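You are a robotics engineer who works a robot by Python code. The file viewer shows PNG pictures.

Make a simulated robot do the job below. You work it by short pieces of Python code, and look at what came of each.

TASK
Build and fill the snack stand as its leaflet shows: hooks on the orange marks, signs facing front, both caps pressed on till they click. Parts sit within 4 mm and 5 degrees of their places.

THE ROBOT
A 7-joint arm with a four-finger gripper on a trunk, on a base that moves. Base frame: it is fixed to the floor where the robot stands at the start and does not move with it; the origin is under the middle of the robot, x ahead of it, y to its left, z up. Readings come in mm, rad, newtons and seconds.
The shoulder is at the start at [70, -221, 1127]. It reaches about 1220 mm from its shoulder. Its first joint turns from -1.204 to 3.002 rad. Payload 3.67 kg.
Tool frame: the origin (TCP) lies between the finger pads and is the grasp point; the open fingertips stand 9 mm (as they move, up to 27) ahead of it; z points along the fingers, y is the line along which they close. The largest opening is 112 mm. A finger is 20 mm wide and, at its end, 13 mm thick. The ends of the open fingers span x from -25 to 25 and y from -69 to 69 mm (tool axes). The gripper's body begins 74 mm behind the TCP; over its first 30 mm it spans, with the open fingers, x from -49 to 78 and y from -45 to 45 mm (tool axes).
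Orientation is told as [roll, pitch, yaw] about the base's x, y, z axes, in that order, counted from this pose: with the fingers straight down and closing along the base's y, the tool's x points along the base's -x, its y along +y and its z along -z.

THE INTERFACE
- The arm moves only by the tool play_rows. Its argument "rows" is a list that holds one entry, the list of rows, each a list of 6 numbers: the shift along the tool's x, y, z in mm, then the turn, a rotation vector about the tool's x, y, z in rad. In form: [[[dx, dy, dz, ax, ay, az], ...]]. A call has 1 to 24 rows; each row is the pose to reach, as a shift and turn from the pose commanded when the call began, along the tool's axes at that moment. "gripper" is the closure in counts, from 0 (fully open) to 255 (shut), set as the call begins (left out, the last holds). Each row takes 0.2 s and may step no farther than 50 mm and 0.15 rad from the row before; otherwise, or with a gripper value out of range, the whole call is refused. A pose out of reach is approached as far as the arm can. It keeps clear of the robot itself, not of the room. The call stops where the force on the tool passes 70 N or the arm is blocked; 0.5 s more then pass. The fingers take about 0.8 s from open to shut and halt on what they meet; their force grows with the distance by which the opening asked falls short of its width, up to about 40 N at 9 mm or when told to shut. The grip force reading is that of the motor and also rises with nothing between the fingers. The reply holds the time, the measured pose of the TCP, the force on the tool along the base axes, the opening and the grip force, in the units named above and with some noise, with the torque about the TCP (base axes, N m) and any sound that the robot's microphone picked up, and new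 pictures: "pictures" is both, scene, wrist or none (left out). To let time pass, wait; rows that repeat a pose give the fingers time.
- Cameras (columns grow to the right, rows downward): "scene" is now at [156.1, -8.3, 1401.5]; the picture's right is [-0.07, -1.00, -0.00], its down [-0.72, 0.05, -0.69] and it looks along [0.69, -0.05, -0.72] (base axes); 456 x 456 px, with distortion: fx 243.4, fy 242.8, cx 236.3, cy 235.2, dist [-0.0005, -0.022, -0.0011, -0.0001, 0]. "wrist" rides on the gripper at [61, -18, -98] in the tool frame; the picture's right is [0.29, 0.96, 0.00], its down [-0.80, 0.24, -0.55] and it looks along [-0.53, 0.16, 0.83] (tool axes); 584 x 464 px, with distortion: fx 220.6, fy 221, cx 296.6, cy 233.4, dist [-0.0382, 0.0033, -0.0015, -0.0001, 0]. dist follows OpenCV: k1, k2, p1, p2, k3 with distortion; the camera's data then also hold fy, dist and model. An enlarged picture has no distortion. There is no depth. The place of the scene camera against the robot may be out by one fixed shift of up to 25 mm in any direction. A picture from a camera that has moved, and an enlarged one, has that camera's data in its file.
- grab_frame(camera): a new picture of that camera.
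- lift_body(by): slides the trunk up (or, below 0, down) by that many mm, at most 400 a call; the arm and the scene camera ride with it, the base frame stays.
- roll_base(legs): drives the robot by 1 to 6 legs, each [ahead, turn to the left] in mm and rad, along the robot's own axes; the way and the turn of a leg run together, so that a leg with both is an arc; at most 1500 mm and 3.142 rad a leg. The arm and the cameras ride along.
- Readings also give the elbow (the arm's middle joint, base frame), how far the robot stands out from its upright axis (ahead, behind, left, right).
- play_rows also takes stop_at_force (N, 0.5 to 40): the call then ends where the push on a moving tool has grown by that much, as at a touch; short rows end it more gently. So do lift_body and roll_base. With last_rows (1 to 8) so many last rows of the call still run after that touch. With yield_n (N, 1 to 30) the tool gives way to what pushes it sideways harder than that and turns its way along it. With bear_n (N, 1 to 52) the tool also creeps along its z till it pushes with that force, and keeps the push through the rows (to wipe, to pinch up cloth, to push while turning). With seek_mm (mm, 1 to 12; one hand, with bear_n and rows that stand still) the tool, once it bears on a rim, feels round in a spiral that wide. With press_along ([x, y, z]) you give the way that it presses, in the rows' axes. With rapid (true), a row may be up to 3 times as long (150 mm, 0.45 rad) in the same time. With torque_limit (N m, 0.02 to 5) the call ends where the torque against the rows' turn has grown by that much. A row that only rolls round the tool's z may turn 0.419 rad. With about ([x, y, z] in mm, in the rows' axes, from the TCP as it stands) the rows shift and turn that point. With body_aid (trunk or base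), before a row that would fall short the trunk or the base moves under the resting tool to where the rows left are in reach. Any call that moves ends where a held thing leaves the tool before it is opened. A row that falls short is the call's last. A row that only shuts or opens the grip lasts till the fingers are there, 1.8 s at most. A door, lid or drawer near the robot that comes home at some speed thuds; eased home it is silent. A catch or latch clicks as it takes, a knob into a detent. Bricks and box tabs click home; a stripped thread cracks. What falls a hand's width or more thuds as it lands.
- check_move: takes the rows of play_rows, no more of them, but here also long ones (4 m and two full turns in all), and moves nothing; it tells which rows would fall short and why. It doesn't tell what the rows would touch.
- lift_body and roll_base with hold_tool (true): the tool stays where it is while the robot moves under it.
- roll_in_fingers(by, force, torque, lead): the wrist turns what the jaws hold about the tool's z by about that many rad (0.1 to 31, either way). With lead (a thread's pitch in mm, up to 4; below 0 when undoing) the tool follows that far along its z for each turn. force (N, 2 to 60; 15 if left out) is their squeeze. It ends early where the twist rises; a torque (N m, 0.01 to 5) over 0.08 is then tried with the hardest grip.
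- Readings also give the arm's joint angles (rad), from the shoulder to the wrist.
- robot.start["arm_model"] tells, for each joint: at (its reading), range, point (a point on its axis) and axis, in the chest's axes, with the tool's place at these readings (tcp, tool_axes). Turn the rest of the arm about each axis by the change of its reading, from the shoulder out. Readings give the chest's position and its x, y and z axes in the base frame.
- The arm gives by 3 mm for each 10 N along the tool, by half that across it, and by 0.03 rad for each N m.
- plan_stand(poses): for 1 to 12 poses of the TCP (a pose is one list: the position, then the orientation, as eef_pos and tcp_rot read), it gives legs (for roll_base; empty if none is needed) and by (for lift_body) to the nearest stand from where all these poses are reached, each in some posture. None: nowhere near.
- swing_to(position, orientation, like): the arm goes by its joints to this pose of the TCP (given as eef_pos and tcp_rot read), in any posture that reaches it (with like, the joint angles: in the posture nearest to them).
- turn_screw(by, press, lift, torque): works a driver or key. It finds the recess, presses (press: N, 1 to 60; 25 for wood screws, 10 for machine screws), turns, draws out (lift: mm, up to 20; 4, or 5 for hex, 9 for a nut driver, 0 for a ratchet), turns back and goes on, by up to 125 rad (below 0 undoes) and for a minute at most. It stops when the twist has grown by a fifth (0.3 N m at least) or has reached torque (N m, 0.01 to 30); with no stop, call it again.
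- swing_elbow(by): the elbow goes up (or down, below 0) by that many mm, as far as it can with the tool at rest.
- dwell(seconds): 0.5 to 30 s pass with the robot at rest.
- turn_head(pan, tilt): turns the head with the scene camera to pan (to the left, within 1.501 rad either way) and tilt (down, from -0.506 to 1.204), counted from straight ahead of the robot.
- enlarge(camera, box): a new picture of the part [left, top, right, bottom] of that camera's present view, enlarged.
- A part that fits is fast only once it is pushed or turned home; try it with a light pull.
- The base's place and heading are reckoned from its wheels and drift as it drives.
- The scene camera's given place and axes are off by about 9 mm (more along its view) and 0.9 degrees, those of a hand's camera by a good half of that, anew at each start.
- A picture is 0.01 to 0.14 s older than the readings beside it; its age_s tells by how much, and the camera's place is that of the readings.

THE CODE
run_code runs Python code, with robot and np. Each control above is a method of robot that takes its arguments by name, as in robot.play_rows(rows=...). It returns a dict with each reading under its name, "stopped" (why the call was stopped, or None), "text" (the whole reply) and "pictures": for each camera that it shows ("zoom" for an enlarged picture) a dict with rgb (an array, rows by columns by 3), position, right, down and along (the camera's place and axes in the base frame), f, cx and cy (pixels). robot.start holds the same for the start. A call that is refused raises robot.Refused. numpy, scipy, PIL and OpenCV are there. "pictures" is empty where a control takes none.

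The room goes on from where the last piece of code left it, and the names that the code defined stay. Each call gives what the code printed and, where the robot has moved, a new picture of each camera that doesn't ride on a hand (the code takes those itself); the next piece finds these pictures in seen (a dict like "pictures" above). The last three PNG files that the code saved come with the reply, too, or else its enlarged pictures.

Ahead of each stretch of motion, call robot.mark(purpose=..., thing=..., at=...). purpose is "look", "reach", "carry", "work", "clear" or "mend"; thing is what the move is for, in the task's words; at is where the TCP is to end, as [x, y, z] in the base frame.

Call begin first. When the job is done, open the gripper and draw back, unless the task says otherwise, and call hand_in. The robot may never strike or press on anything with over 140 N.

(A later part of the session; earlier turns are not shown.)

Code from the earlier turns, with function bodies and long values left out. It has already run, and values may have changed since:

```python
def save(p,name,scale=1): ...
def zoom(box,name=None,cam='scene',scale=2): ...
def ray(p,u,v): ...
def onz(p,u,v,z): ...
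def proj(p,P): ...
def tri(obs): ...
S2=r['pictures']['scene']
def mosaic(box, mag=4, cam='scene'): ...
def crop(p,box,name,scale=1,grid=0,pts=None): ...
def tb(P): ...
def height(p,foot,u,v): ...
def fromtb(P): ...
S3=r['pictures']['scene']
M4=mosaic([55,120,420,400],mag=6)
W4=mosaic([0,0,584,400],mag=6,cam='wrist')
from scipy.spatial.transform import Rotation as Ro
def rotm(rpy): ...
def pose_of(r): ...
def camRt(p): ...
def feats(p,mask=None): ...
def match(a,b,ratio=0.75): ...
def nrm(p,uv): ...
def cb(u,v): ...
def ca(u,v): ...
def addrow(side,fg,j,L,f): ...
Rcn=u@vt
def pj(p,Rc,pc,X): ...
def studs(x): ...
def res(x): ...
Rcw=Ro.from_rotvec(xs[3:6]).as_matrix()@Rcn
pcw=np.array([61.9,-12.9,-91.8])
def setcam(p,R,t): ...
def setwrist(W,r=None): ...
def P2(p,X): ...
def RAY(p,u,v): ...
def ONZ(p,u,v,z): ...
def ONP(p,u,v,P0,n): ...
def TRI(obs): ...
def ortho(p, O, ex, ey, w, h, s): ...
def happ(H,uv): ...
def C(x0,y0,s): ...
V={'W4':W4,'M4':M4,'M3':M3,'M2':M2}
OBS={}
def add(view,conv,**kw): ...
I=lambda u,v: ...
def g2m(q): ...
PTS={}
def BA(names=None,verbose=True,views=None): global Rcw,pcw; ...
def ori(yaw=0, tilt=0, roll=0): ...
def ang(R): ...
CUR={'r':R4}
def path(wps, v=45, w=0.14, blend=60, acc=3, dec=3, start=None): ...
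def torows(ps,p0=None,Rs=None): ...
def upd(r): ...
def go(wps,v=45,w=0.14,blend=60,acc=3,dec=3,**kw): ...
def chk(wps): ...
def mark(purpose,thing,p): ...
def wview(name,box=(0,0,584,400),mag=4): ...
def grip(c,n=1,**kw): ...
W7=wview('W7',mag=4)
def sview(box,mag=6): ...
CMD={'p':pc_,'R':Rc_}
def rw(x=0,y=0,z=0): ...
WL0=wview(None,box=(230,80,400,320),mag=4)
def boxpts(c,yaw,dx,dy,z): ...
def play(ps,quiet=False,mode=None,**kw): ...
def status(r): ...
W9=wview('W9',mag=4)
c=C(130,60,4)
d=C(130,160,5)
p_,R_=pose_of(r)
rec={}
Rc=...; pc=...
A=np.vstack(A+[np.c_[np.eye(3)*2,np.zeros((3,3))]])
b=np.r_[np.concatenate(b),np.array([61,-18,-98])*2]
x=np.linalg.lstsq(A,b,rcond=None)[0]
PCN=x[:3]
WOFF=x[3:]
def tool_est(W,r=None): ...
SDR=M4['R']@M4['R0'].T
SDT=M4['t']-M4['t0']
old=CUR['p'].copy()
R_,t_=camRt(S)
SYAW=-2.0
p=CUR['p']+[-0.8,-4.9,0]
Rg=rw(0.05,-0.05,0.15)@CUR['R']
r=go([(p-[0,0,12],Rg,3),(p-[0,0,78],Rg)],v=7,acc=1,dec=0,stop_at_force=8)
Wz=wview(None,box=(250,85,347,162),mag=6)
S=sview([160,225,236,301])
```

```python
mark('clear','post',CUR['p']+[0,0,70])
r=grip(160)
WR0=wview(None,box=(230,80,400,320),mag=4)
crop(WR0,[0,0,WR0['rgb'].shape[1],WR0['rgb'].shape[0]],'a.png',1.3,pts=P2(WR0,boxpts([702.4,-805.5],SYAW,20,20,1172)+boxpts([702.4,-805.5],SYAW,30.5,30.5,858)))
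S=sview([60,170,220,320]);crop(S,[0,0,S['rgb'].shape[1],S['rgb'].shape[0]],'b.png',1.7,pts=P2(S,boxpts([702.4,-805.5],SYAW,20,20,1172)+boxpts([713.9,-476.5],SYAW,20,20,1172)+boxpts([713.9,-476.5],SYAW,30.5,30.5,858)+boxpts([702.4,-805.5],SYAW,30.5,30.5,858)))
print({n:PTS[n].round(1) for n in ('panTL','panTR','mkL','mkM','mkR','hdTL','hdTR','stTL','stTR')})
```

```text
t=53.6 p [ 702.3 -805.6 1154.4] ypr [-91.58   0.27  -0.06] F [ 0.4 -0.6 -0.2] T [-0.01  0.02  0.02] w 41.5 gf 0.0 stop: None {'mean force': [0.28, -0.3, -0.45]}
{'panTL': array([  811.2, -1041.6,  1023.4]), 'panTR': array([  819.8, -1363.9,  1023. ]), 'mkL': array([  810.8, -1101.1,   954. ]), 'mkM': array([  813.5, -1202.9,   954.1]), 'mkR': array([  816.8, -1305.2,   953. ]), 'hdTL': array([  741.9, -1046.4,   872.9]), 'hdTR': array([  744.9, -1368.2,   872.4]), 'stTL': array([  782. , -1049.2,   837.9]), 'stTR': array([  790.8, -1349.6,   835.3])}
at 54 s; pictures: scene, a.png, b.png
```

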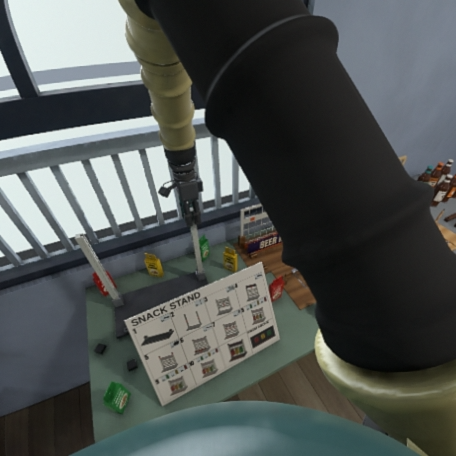

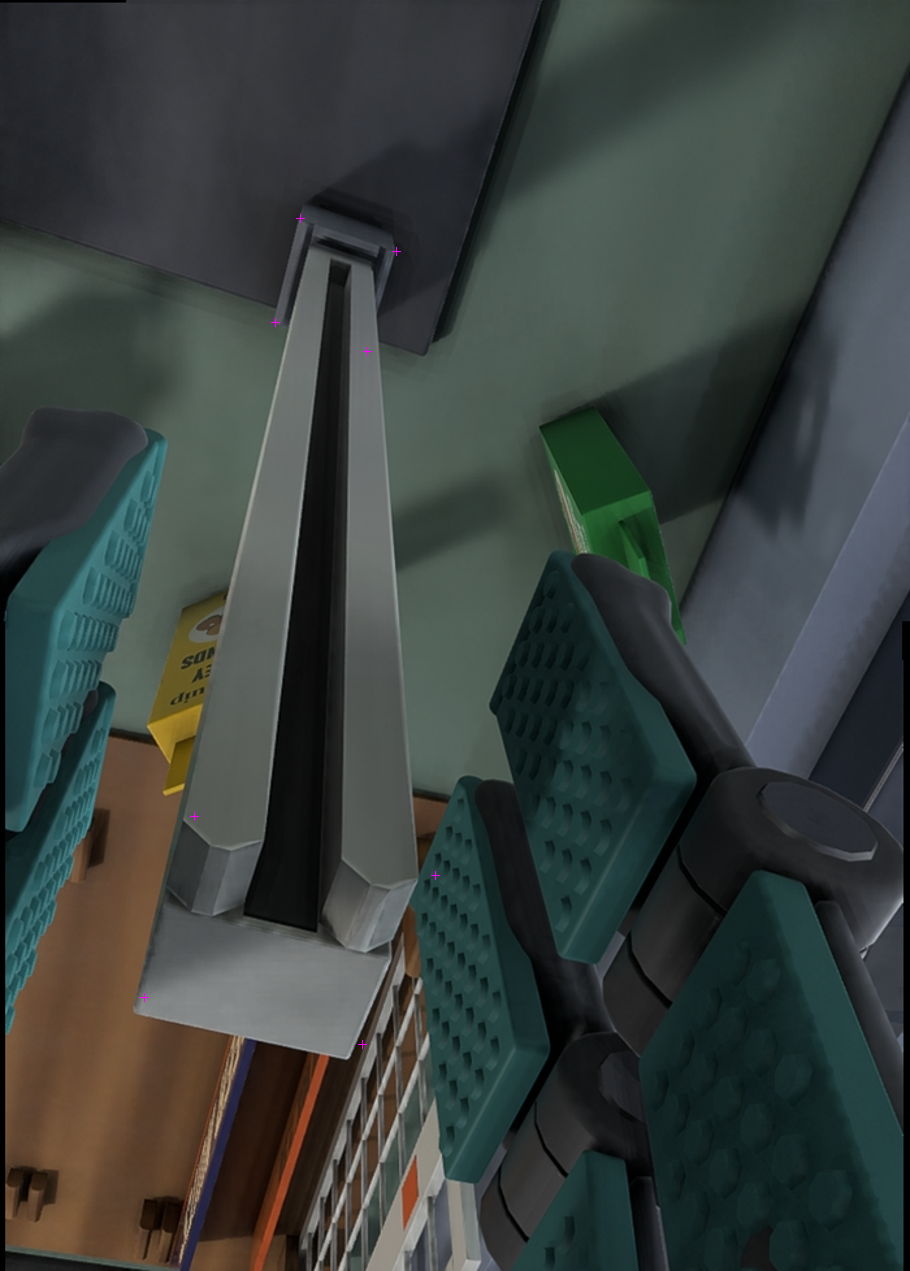

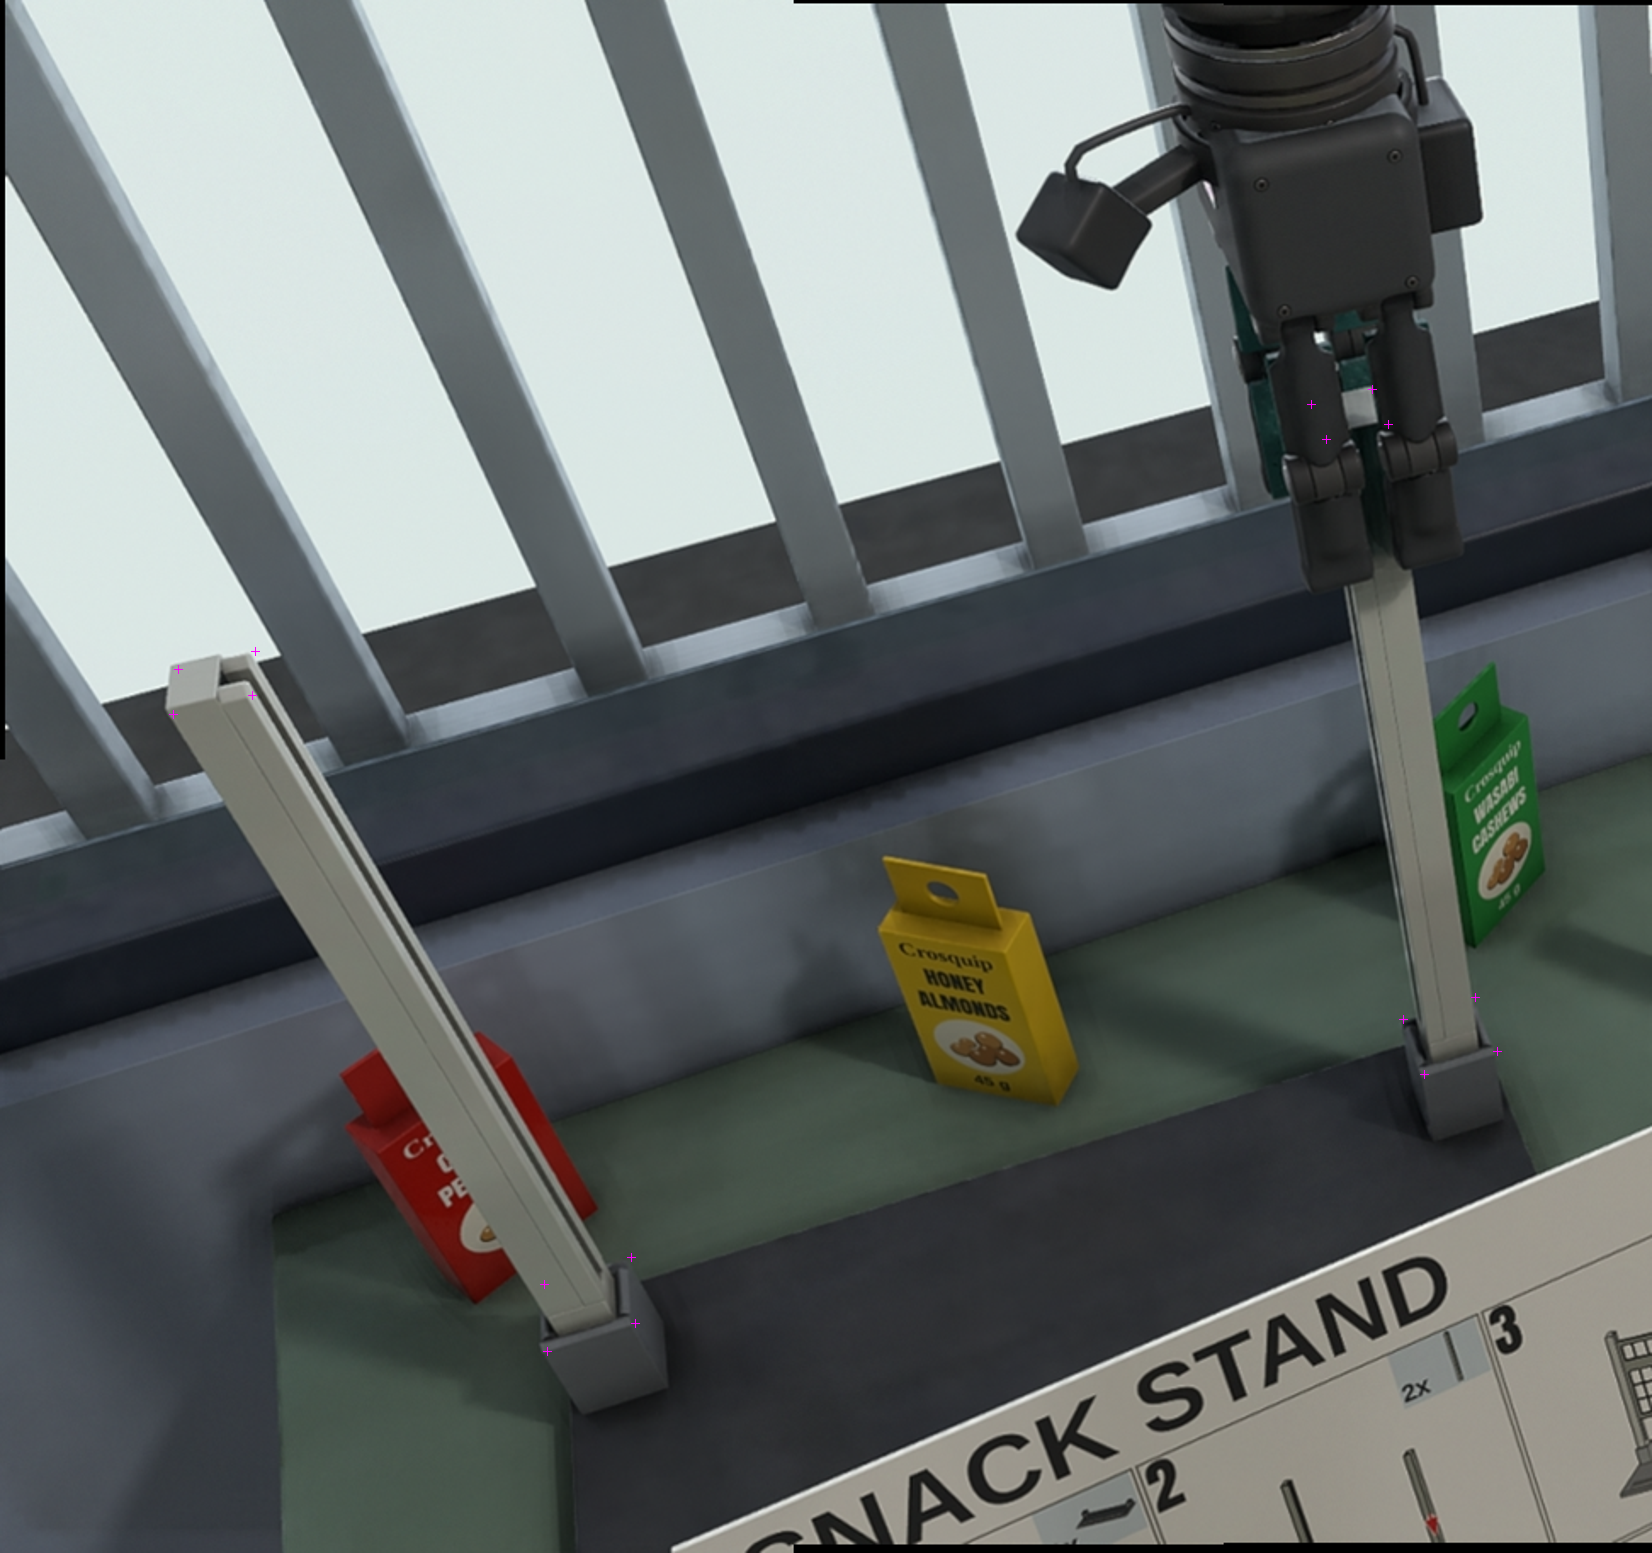

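```python
crop(W4,[1000,1550,2400,2350],'a.png',1.2,grid=100)
crop(M4,[700,0,1700,800],'b.png',1.5,grid=100)
c=C(0,0,1.3)
WL0['tp']=tool_est(WL0)[0];setcam(WL0,WL0['tR']@Rcw,WL0['tp']+WL0['tR']@pcw)
print([ONZ(WL0,*c(*u),1171.5).round(1) for u in [(138,996),(358,1045),(174,880),(403,936)]])
print([ONZ(WR0,*c(*u),1171.5).round(1) for u in [(135,1011),(347,1058),(166,900),(392,953)]])
print([ONZ(WL0,*c(*u),858).round(1) for u in [(298,222),(393,253),(275,324)]])
```

```text
[array([ 725.4, -463. , 1171.5]), array([ 705.3, -462. , 1171.5]), array([ 724.5, -476.2, 1171.5]), array([ 704.8, -475.2, 1171.5])]
[array([ 691.5, -817.5, 1171.5]), array([ 711.3, -818.4, 1171.5]), array([ 692.1, -804.4, 1171.5]), array([ 711.8, -805.1, 1171.5])]
[array([ 729.2, -491.5,  858. ]), array([ 699. , -490.6,  858. ]), array([ 729.6, -461.6,  858. ])]
at 54 s; pictures: a.png, b.png
```

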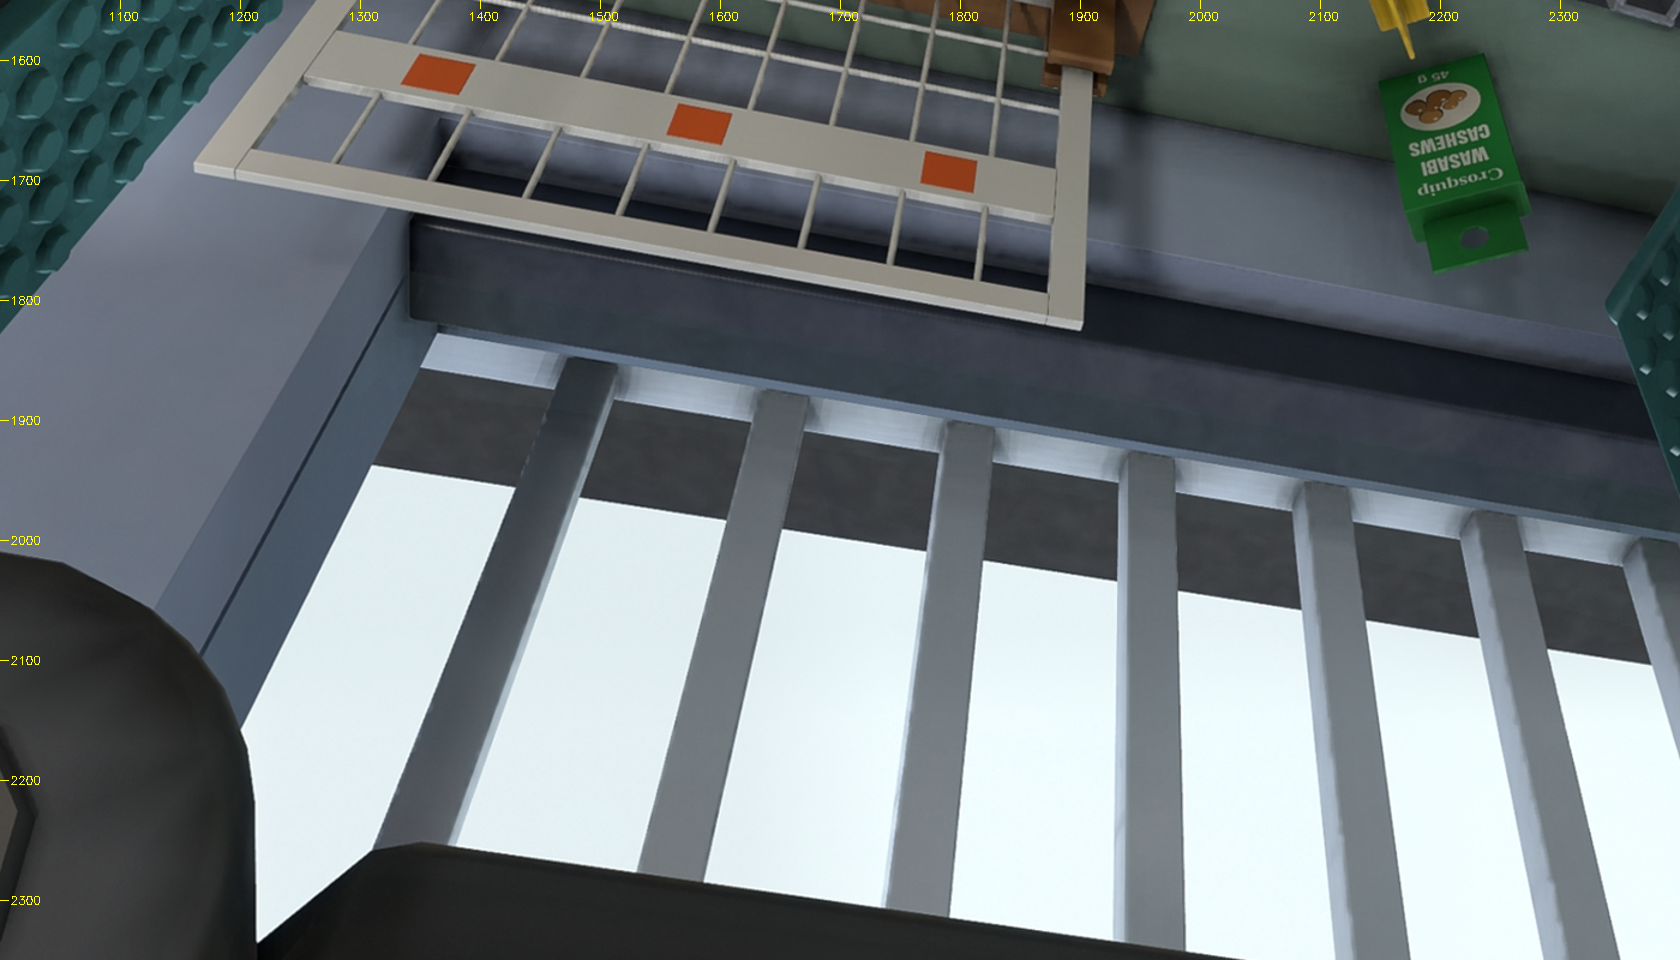

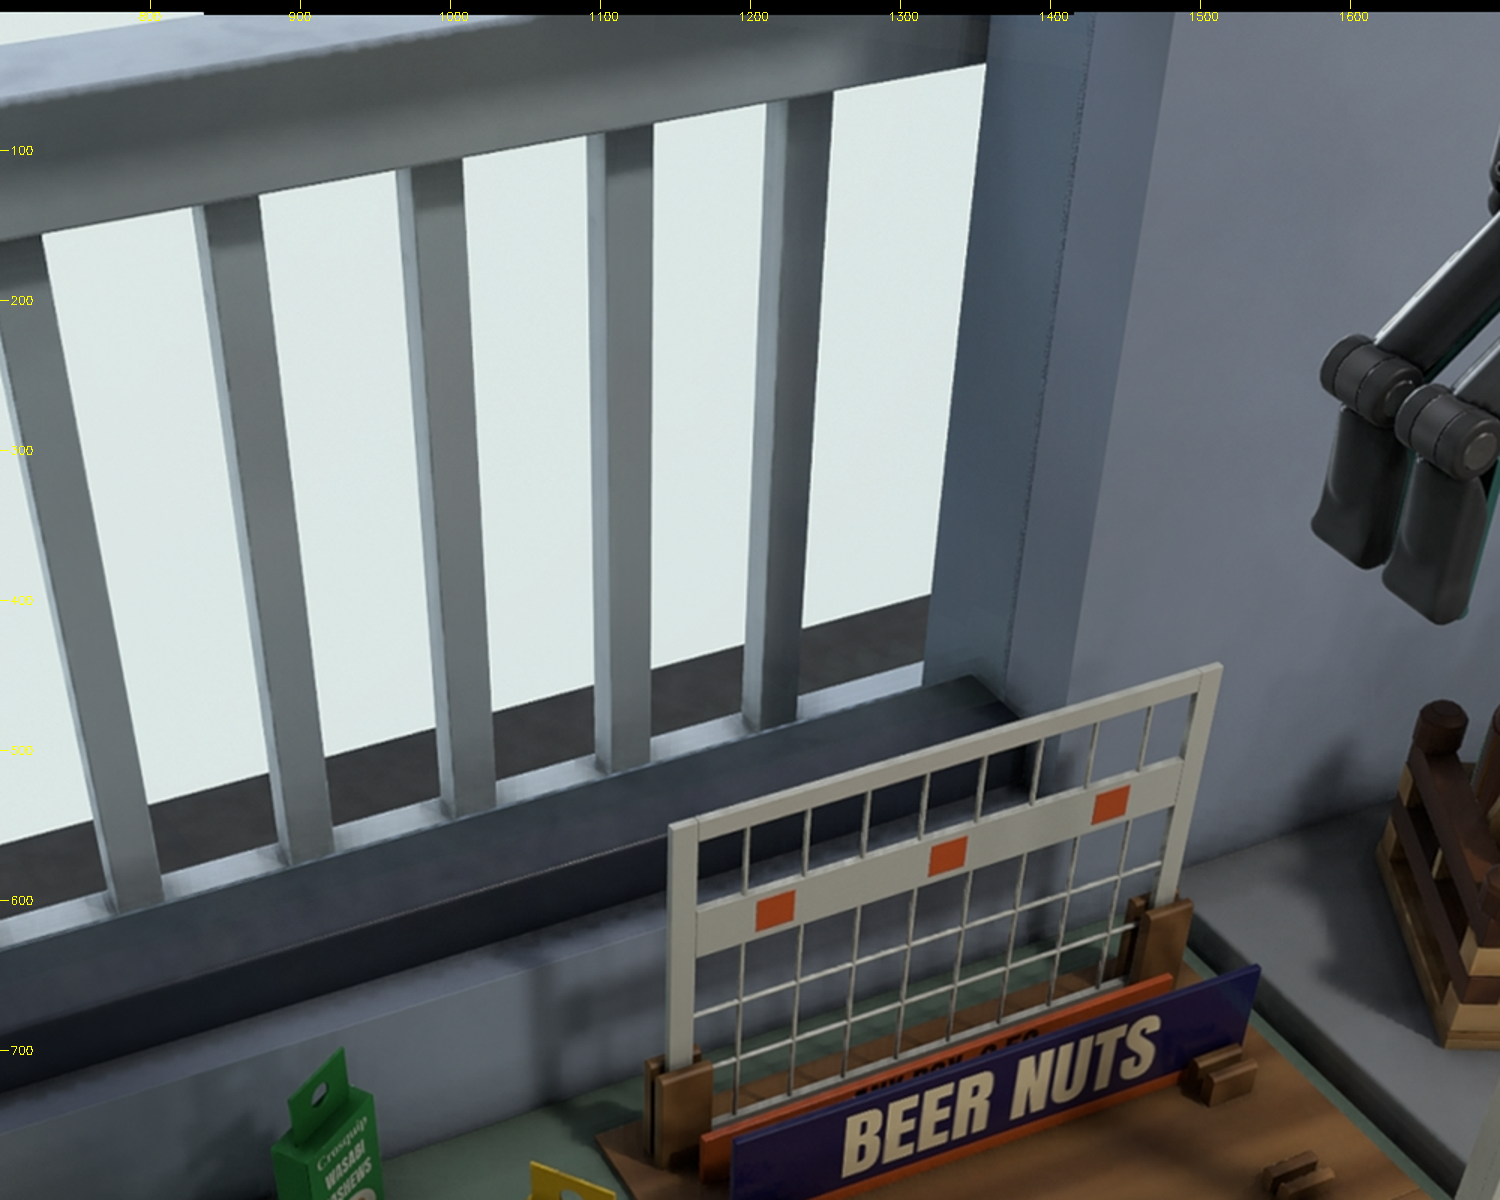

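```python
a=C(1000,1550,1.2);b=C(700,0,1.5)
print('sill rear top',TRI([(W4,*a(410,320)),(M4,*b(972,676))]))
print('ledge front',TRI([(W4,*a(441,119)),(M4,*b(1058,795))]))
print('table back',ONZ(W4,*a(1150,112),801),ONZ(W4,*a(1650,215),801),ONZ(W9,*C(1300,50,2)(800,630),801),ONZ(W7,*C(980,450,3)(62,830),801))
for z in (890,900,910): print(z,ONZ(W4,*a(1300,272),z),ONZ(M4,*b(400,988),z),ONZ(W9,1425/.75,325/.75,z))
for z in (940,950,960): print(z,ONZ(W4,*a(1300,378),z),ONZ(M4,*b(500,882),z))
print('bar',TRI([(W4,*a(572,362)),(M4,*b(757,730))]))
# window cross beam from raw scene pictures
for p in (S2,S3): setcam(p,*camRt(p))
tg=np.array([818,-1202.8,1023+17]);Rg=ori(-88.5)
chk([(tg+[0,0,200],Rg),(tg,Rg),(tg+[-60,0,300],Rg),(np.array([708,-640,1420]),ori(-92)),(np.array([708,-640,1100]),ori(-92))])
chk([(tg+[0,0,200],ori(0)),(tg+[0,0,100],ori(91.5)),(tg,ori(91.5)),(tg+[-60,0,300],ori(91.5)),(np.array([708,-640,1420]),ori(88)),(np.array([708,-640,1100]),ori(88))])
print(CUR['r']['joint angles'])
```

```text
sill rear top (array([  976.974, -1317.142,   937.632]), [1.19, 1.19])
ledge front (array([  872.869, -1314.187,   918.964]), [0.87, 0.87])
table back [ 875.336 -994.854  801.   ] [ 869.927 -709.623  801.   ] [ 868.221 -666.744  801.   ] [ 858.689 -348.009  801.   ]
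890 [ 883.036 -917.031  890.   ] [ 904.298 -929.172  890.   ] [ 926.49  -678.972  890.   ]
900 [ 874.041 -921.048  900.   ] [ 893.182 -925.888  900.   ] [ 921.016 -680.337  900.   ]
910 [ 865.046 -925.065  910.   ] [ 882.067 -922.605  910.   ] [ 915.543 -681.702  910.   ]
940 [ 902.675 -914.757  940.   ] [ 906.46  -989.296  940.   ]
950 [ 892.424 -919.208  950.   ] [ 894.533 -984.938  950.   ]
960 [ 882.173 -923.66   960.   ] [ 882.606 -980.579  960.   ]
bar (array([ 1151.247, -1270.527,   800.905]), [1.8, 1.8])
every row is in reach
would fall short: row 2, 3, 4, 5, 6 (row 2: joint 7 at its end (1 is at the shoulder); short by 15.0 mm and 0.733 rad; another posture of the arm reaches the last pose; with body_aid the robot looks for a place from which the rows are in reach)
[2.358, -0.208, -0.098, 1.689, 0.335, -0.698, 1.407]
at 54 s; pictures: scene
```

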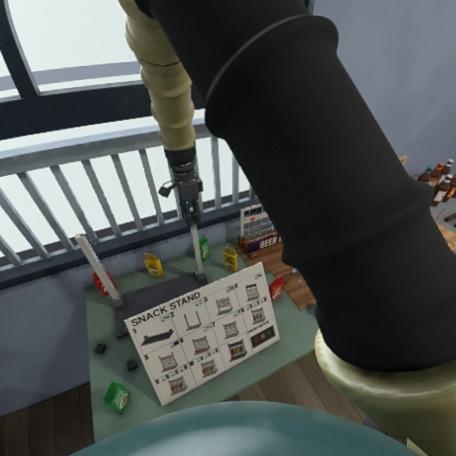

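```python
p=CUR['p'].copy()
tg=np.array([818,-1202.8,1023+62]);Rg=ori(-88.5)
wp=[(p+[0,0,75],CUR['R'],22),(p+[15,-90,80],ori(-91),60),(tg+[-6,30,60],Rg,50),(tg,Rg)]
mark('reach','grid',tg)
r=go(wp,v=47,acc=2)
W10=wview('W10',mag=4)
crop(W10,[0,0,W10['rgb'].shape[1],W10['rgb'].shape[0]],'a.png',0.75,pts=P2(W10,list(PTS.values())))
print(CMD['p'],ang(CMD['R']))
```

```text
t=56.7 p [  815.9 -1200.4  1085. ] ypr [-88.44  -0.04   0.02] F [ 1.1 -0.2  0.2] T [0.01 0.   0.01] w 41.5 gf 0.0 stop: None {}
[  818.  -1202.8  1085. ] [-88.5  -0.    0. ]
at 57 s; pictures: scene, a.png
```

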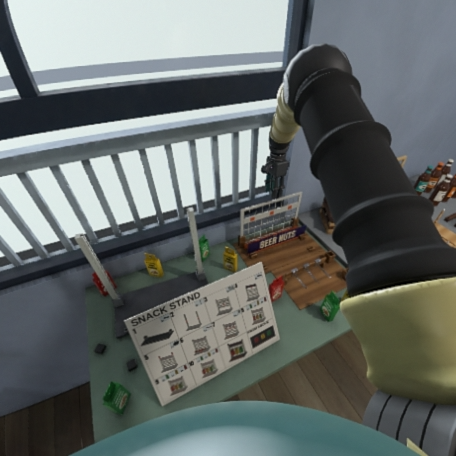

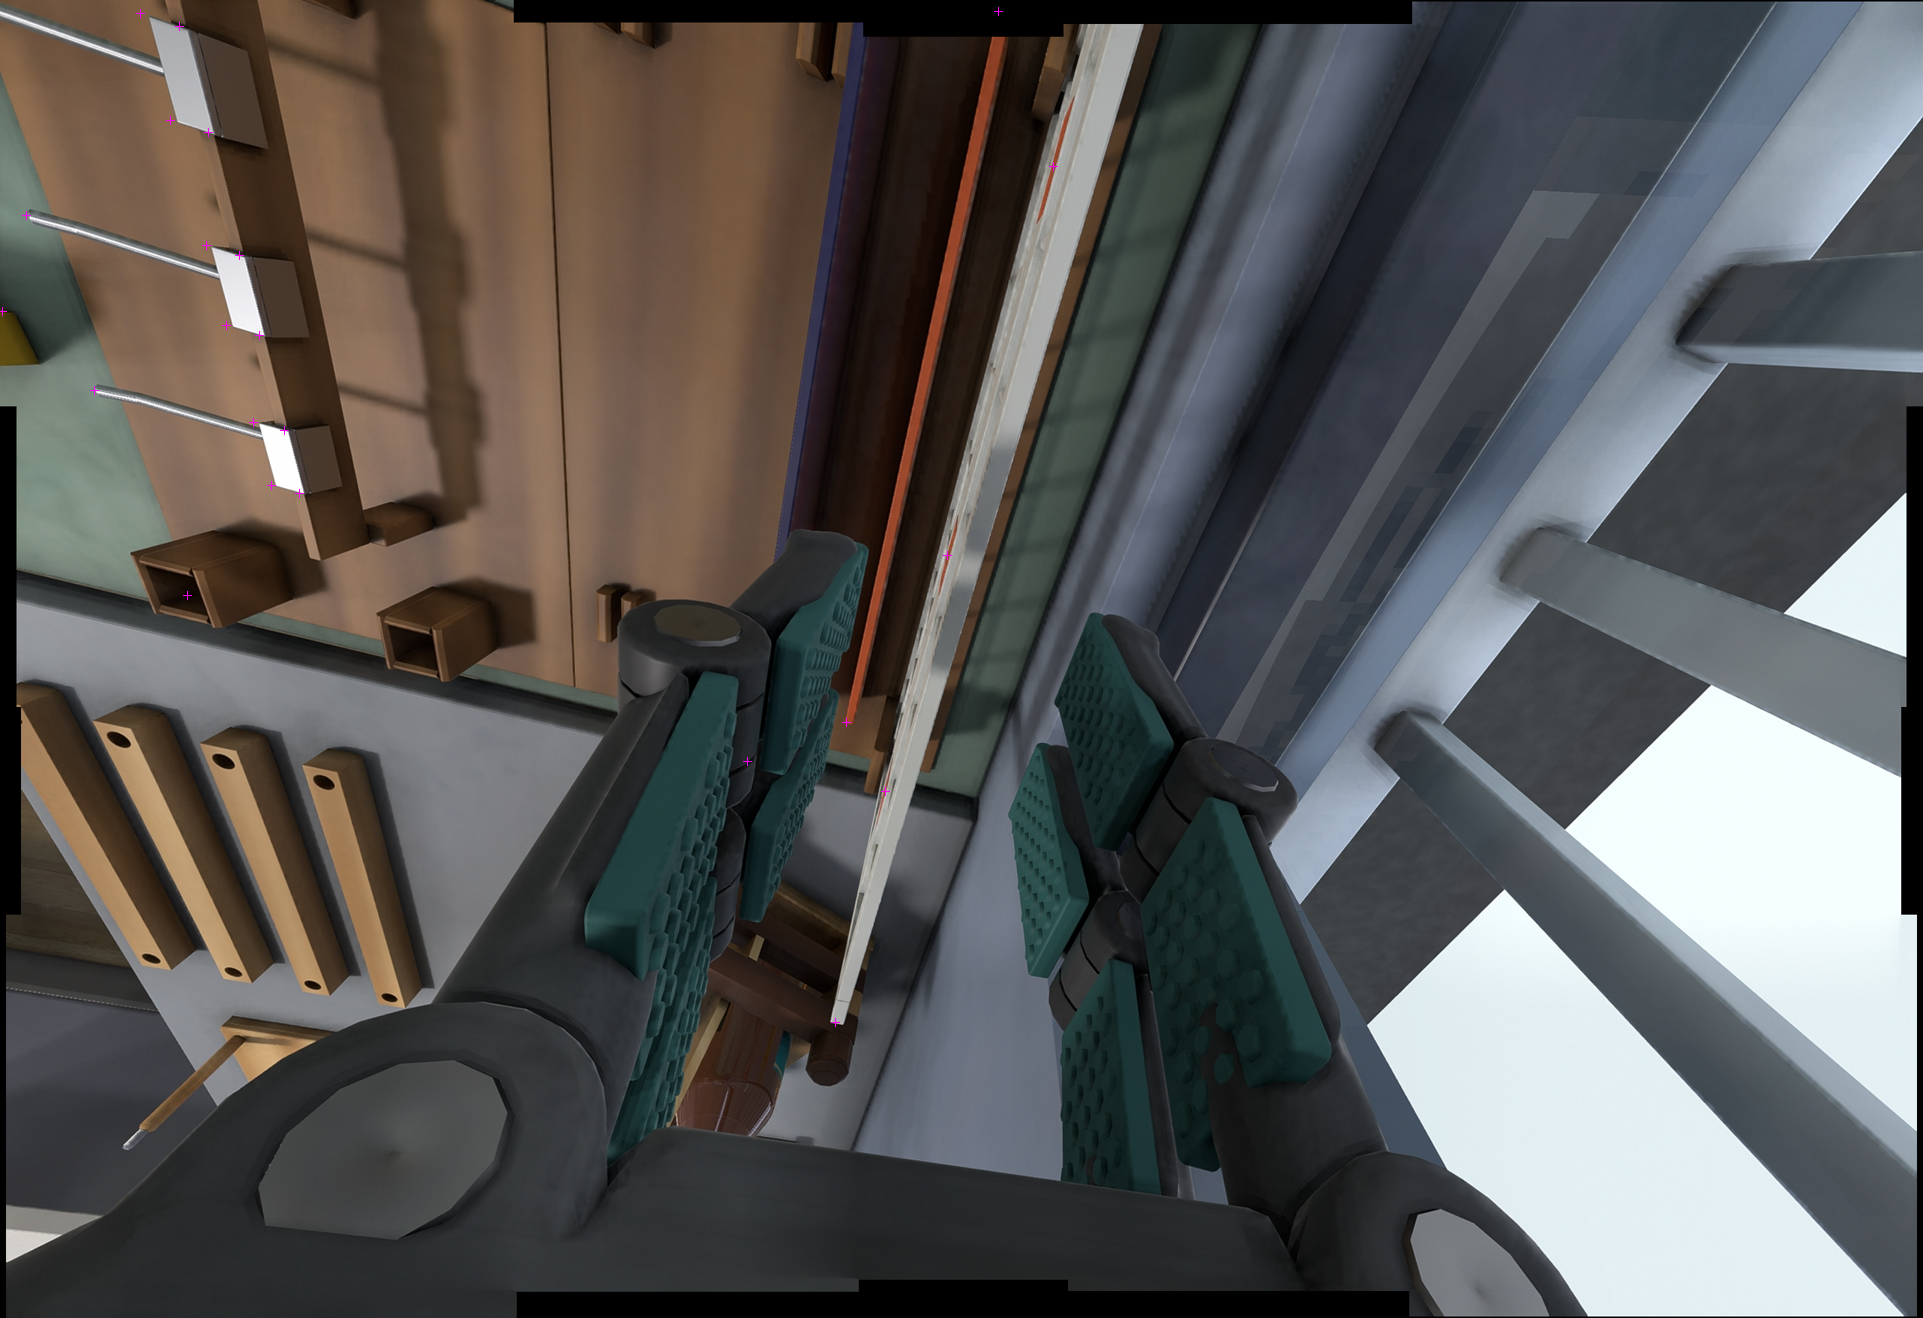

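```python
crop(W10,[1050,900,1350,1420],'a.png',3)
crop(W10,[1200,20,1600,620],'b.png',2.5)
crop(W10,[0,0,620,800],'c.png',2)
```

```text
at 57 s; pictures: a.png, b.png, c.png
```

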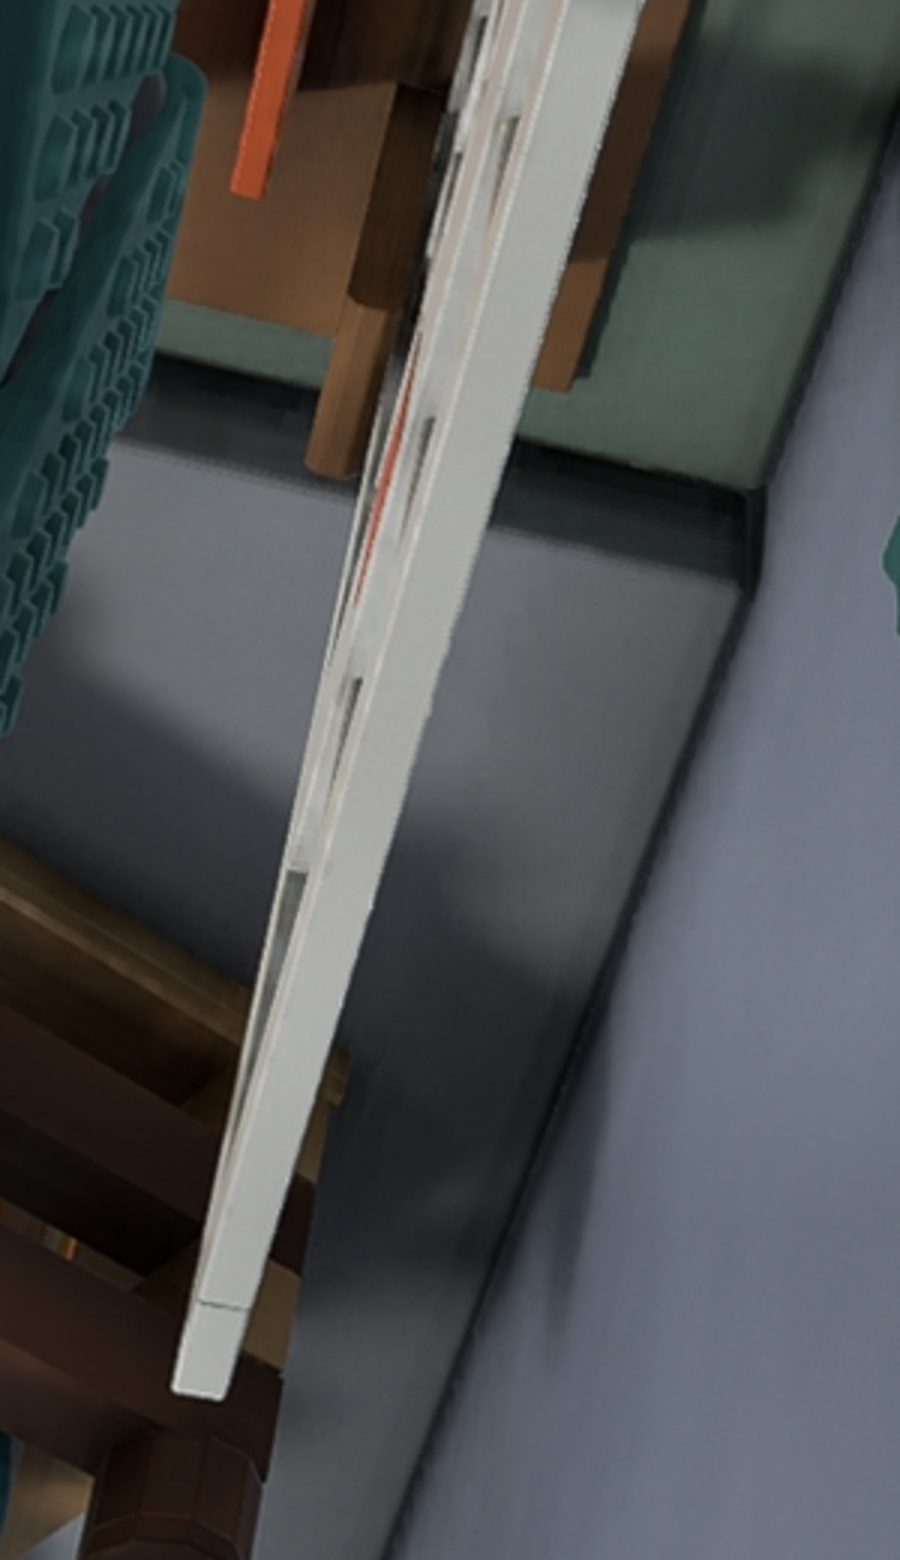

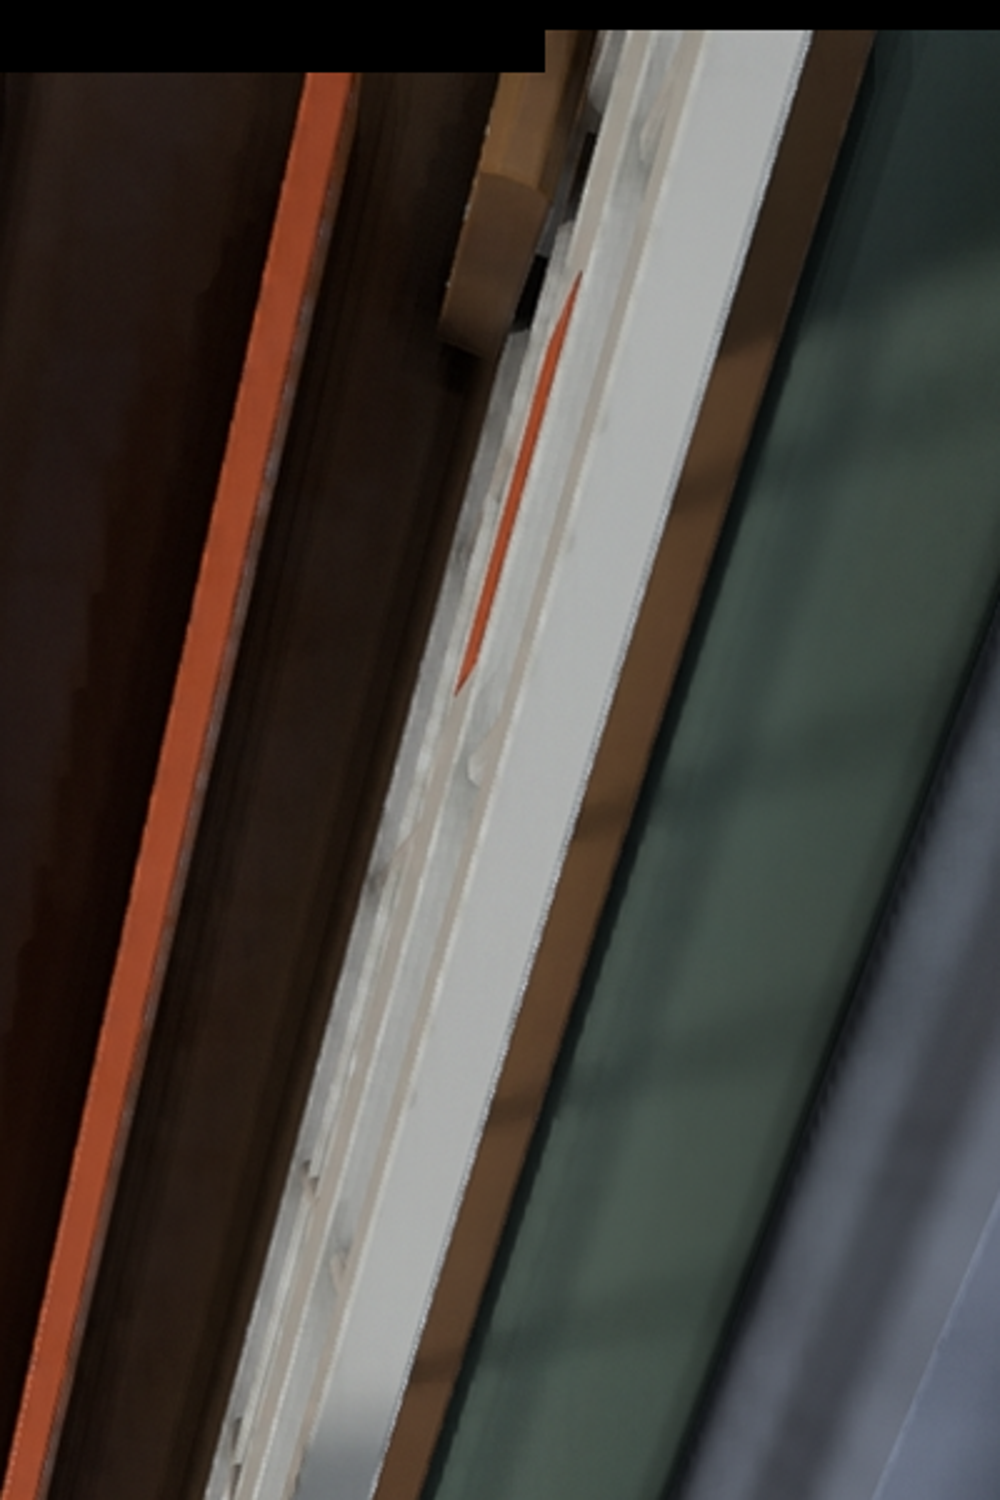

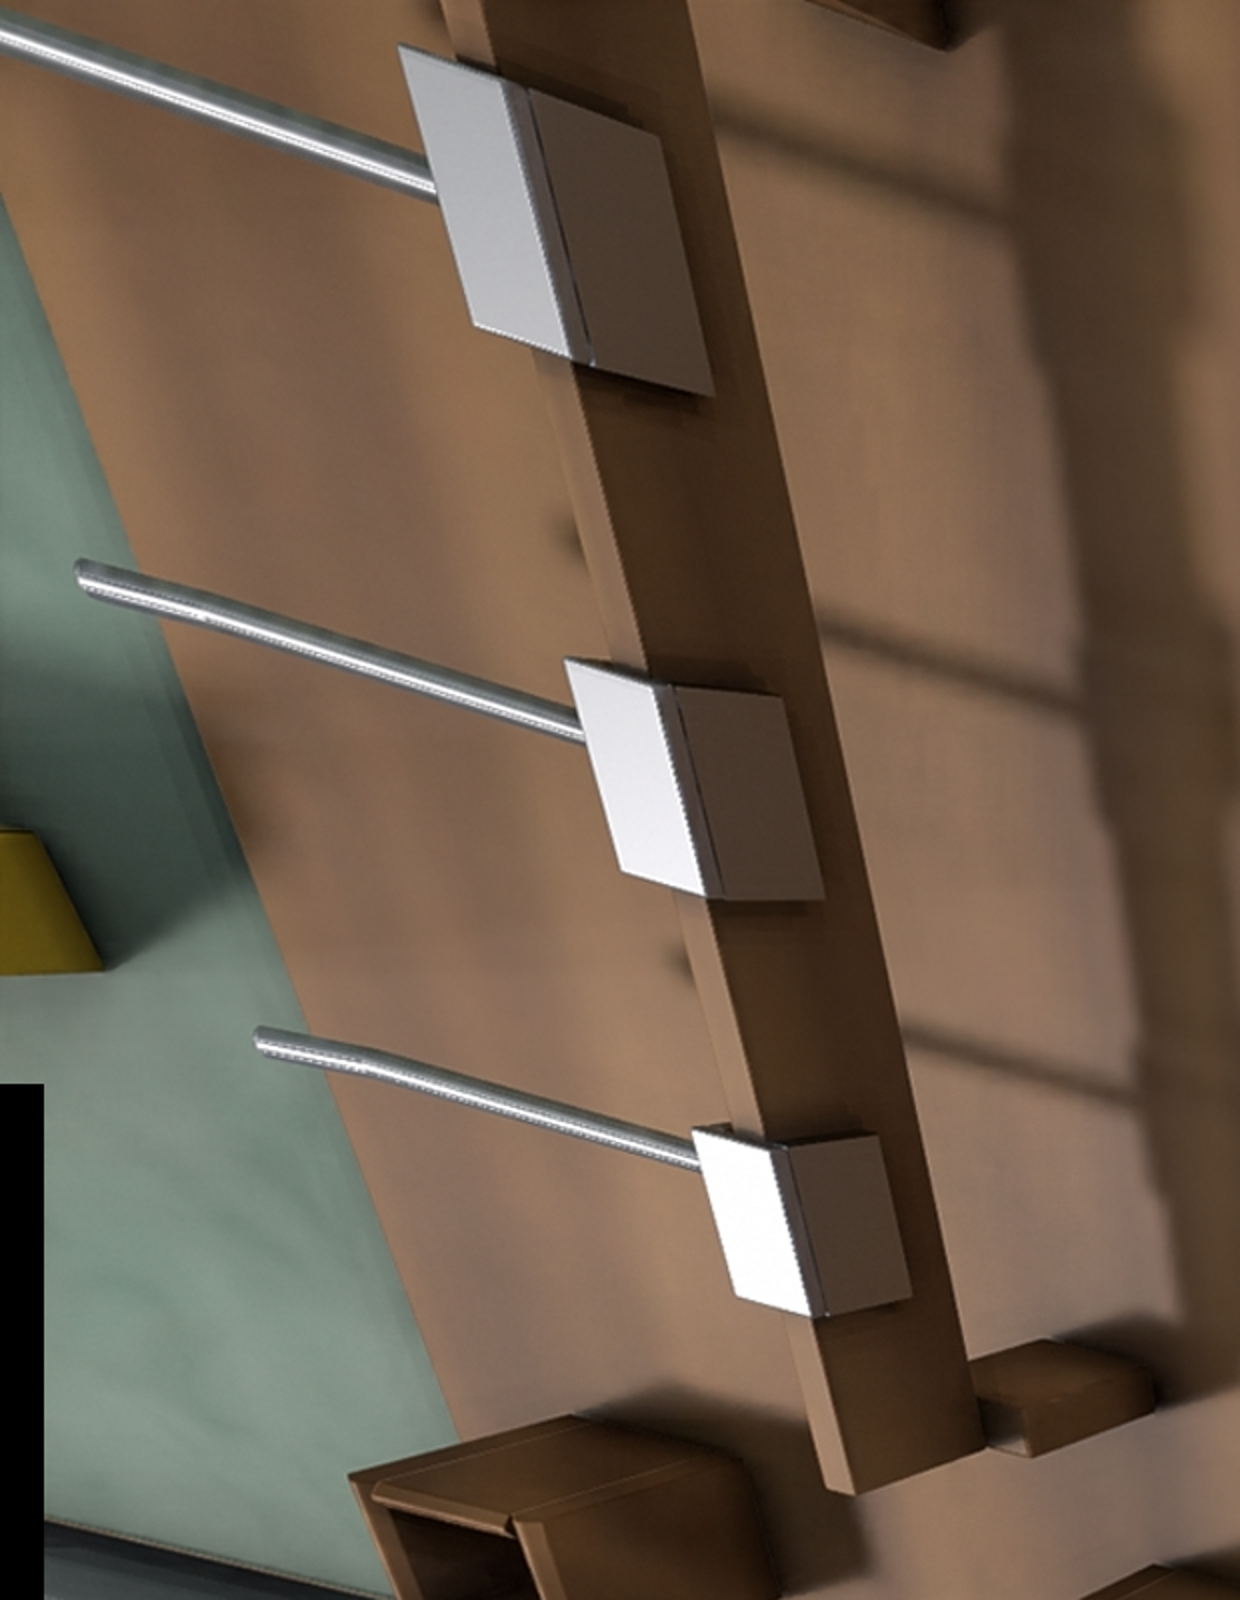

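```python
a=C(1050,900,3);b=C(1200,20,2.5);c=C(0,0,2)
add('W10',a,panTR=(172,1391),stTR=(231,191),mkR=(388,472))
add('W10',b,mkL=(519,487))
add('W10',c,hLb=(398,45),hLc=(500,78),hLd=(572,359),hLa=(473,324),hMb=(566,658),hMc=(653,681),hMd=(707,897),hMa=(621,870),hRb=(693,1129),hRc=(772,1147),hRd=(812,1317),hRa=(737,1295),hkM=(78,576),hkR=(256,1039))
BA()
zt=1023.3
q=np.array([ONZ(W10,*a(*u),zt) for u in [(172,1391),(223,1400),(567,0),(647,0)]]+[ONZ(W10,*b(*u),zt) for u in [(707,32),(812,32),(304,1470),(382,1470)]]);print(q)
m=(q[0::2]+q[1::2])/2;k=np.polyfit(m[:,1],m[:,0],1);print('yaw',-np.degrees(k[0]),'X',np.polyval(k,-1202.8))
print({n:PTS[n].round(1) for n in ('panTL','panTR','mkL','mkM','mkR','hdTL','hdTR','stTL','stTR','hLa','hLb','hLc','hLd','hMa','hMb','hMc','hMd','hRa','hRb','hRc','hRd','hkL','hkM','hkR')})
print(CUR['p'],W10['t']-W10['R']@Rcw.T@pcw)
```

```text
mount [-0.503  0.603 -0.798  2.102  1.471  1.234]
W4 [-0.1 -0.3 -0.3 -0.2 -0.4 -0.6] rms 0.89 []
M4 [-10.   -2.3 -16.4   0.3  -2.5   5.8] rms 1.08 [('hLb', np.float64(2.6))]
M3 [ -8.   -2.  -16.9   1.1  -1.6   4.1] rms 1.40 [('y3bf', np.float64(2.6)), ('r2L', np.float64(3.0)), ('y2b', np.float64(3.0))]
M2 [-42.4  10.9 -13.5   0.2   0.5  25. ] rms 1.23 [('leafTR', np.float64(2.5))]
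W5 [ 0.2 -0.1  0.1 -0.6  0.2  0.2] rms 0.99 []
W7 [-0.2 -0.1  0.  -0.1  0.1 -0.5] rms 1.54 [('sockL', np.float64(2.8))]
W8 [-0.   0.1  0.   0.1  0.2 -0.3] rms 0.73 []
W9 [ 0.4  0.5 -0.1  0.6 -0.3 -0. ] rms 0.77 []
W10 [-0.1  0.   0.2  0.2  1.1  0.3] rms 0.59 []
[[  817.853 -1364.664  1023.3  ]
 [  822.71  -1364.547  1023.3  ]
 [  813.86  -1214.072  1023.3  ]
 [  818.747 -1212.48   1023.3  ]
 [  810.399 -1094.062  1023.3  ]
 [  815.219 -1092.478  1023.3  ]
 [  812.393 -1160.32   1023.3  ]
 [  817.153 -1158.763  1023.3  ]]
yaw 1.5699386175758872 X 815.908335137744
{'panTL': array([  811.2, -1041.6,  1023.5]), 'panTR': array([  818. , -1363.1,  1024.5]), 'mkL': array([  810.5, -1100.2,   954.7]), 'mkM': array([  813.5, -1203. ,   954.3]), 'mkR': array([  816.3, -1305.2,   953.9]), 'hdTL': array([  742. , -1046.5,   872.9]), 'hdTR': array([  745.1, -1368.3,   872.4]), 'stTL': array([  782.1, -1049.3,   837.8]), 'stTR': array([  789.7, -1349.3,   837.1]), 'hLa': array([  528.8, -1168.5,   871.2]), 'hLb': array([  528. , -1143.1,   870.9]), 'hLc': array([  539.4, -1142.5,   871.9]), 'hLd': array([  540.2, -1168.2,   871.7]), 'hMa': array([  530.5, -1228.4,   871.2]), 'hMb': array([  529.8, -1203.1,   870.7]), 'hMc': array([  541. , -1202.3,   871.6]), 'hMd': array([  541.8, -1228. ,   871.5]), 'hRa': array([  532.2, -1288.3,   871. ]), 'hRb': array([  531.4, -1263. ,   870.7]), 'hRc': array([  542.7, -1262.3,   871.1]), 'hRd': array([  543.3, -1288.1,   871.4]), 'hkL': array([  450.3, -1157.7,   853. ]), 'hkM': array([  451.9, -1217.5,   853.5]), 'hkR': array([  453.4, -1277.5,   853.3])}
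[  815.93  -1200.37   1085.012] [  815.787 -1200.368  1085.259]
at 57 s; pictures: none, as the robot has not moved
```

```python
tg=np.array([815.9,-1203.0,1025]);Rg=ori(-88.43)
mark('reach','grid',tg)
r=go((tg,Rg),v=25,acc=2)
r=grip(255)
PAN={'p':CUR['p'].copy(),'R':CUR['R'].copy()}
S=sview([225,130,325,260]);crop(S,[0,0,S['rgb'].shape[1],S['rgb'].shape[0]],'b.png',2,pts=P2(S,[PTS[n] for n in('panTL','panTR','mkL','mkM','mkR')]))
W=wview(None,mag=2);save(W,'a.png')
```

```text
t=58.1 p [  817.3 -1205.   1025.5] ypr [-88.44   0.02   0.13] F [ 0.5  0.1 -0.4] T [-0.01 -0.01  0.  ] w 41.5 gf 0.1 stop: None {}
t=58.9 p [  817.4 -1205.   1025.9] ypr [-88.44  -0.06   0.07] F [0.1 0.4 2.2] T [-0.15  0.03 -0.04] w 4.5 gf 38.1 stop: None {'mean force': [-0.29, 0.23, 0.33]}
at 59 s; pictures: scene, b.png, a.png
```

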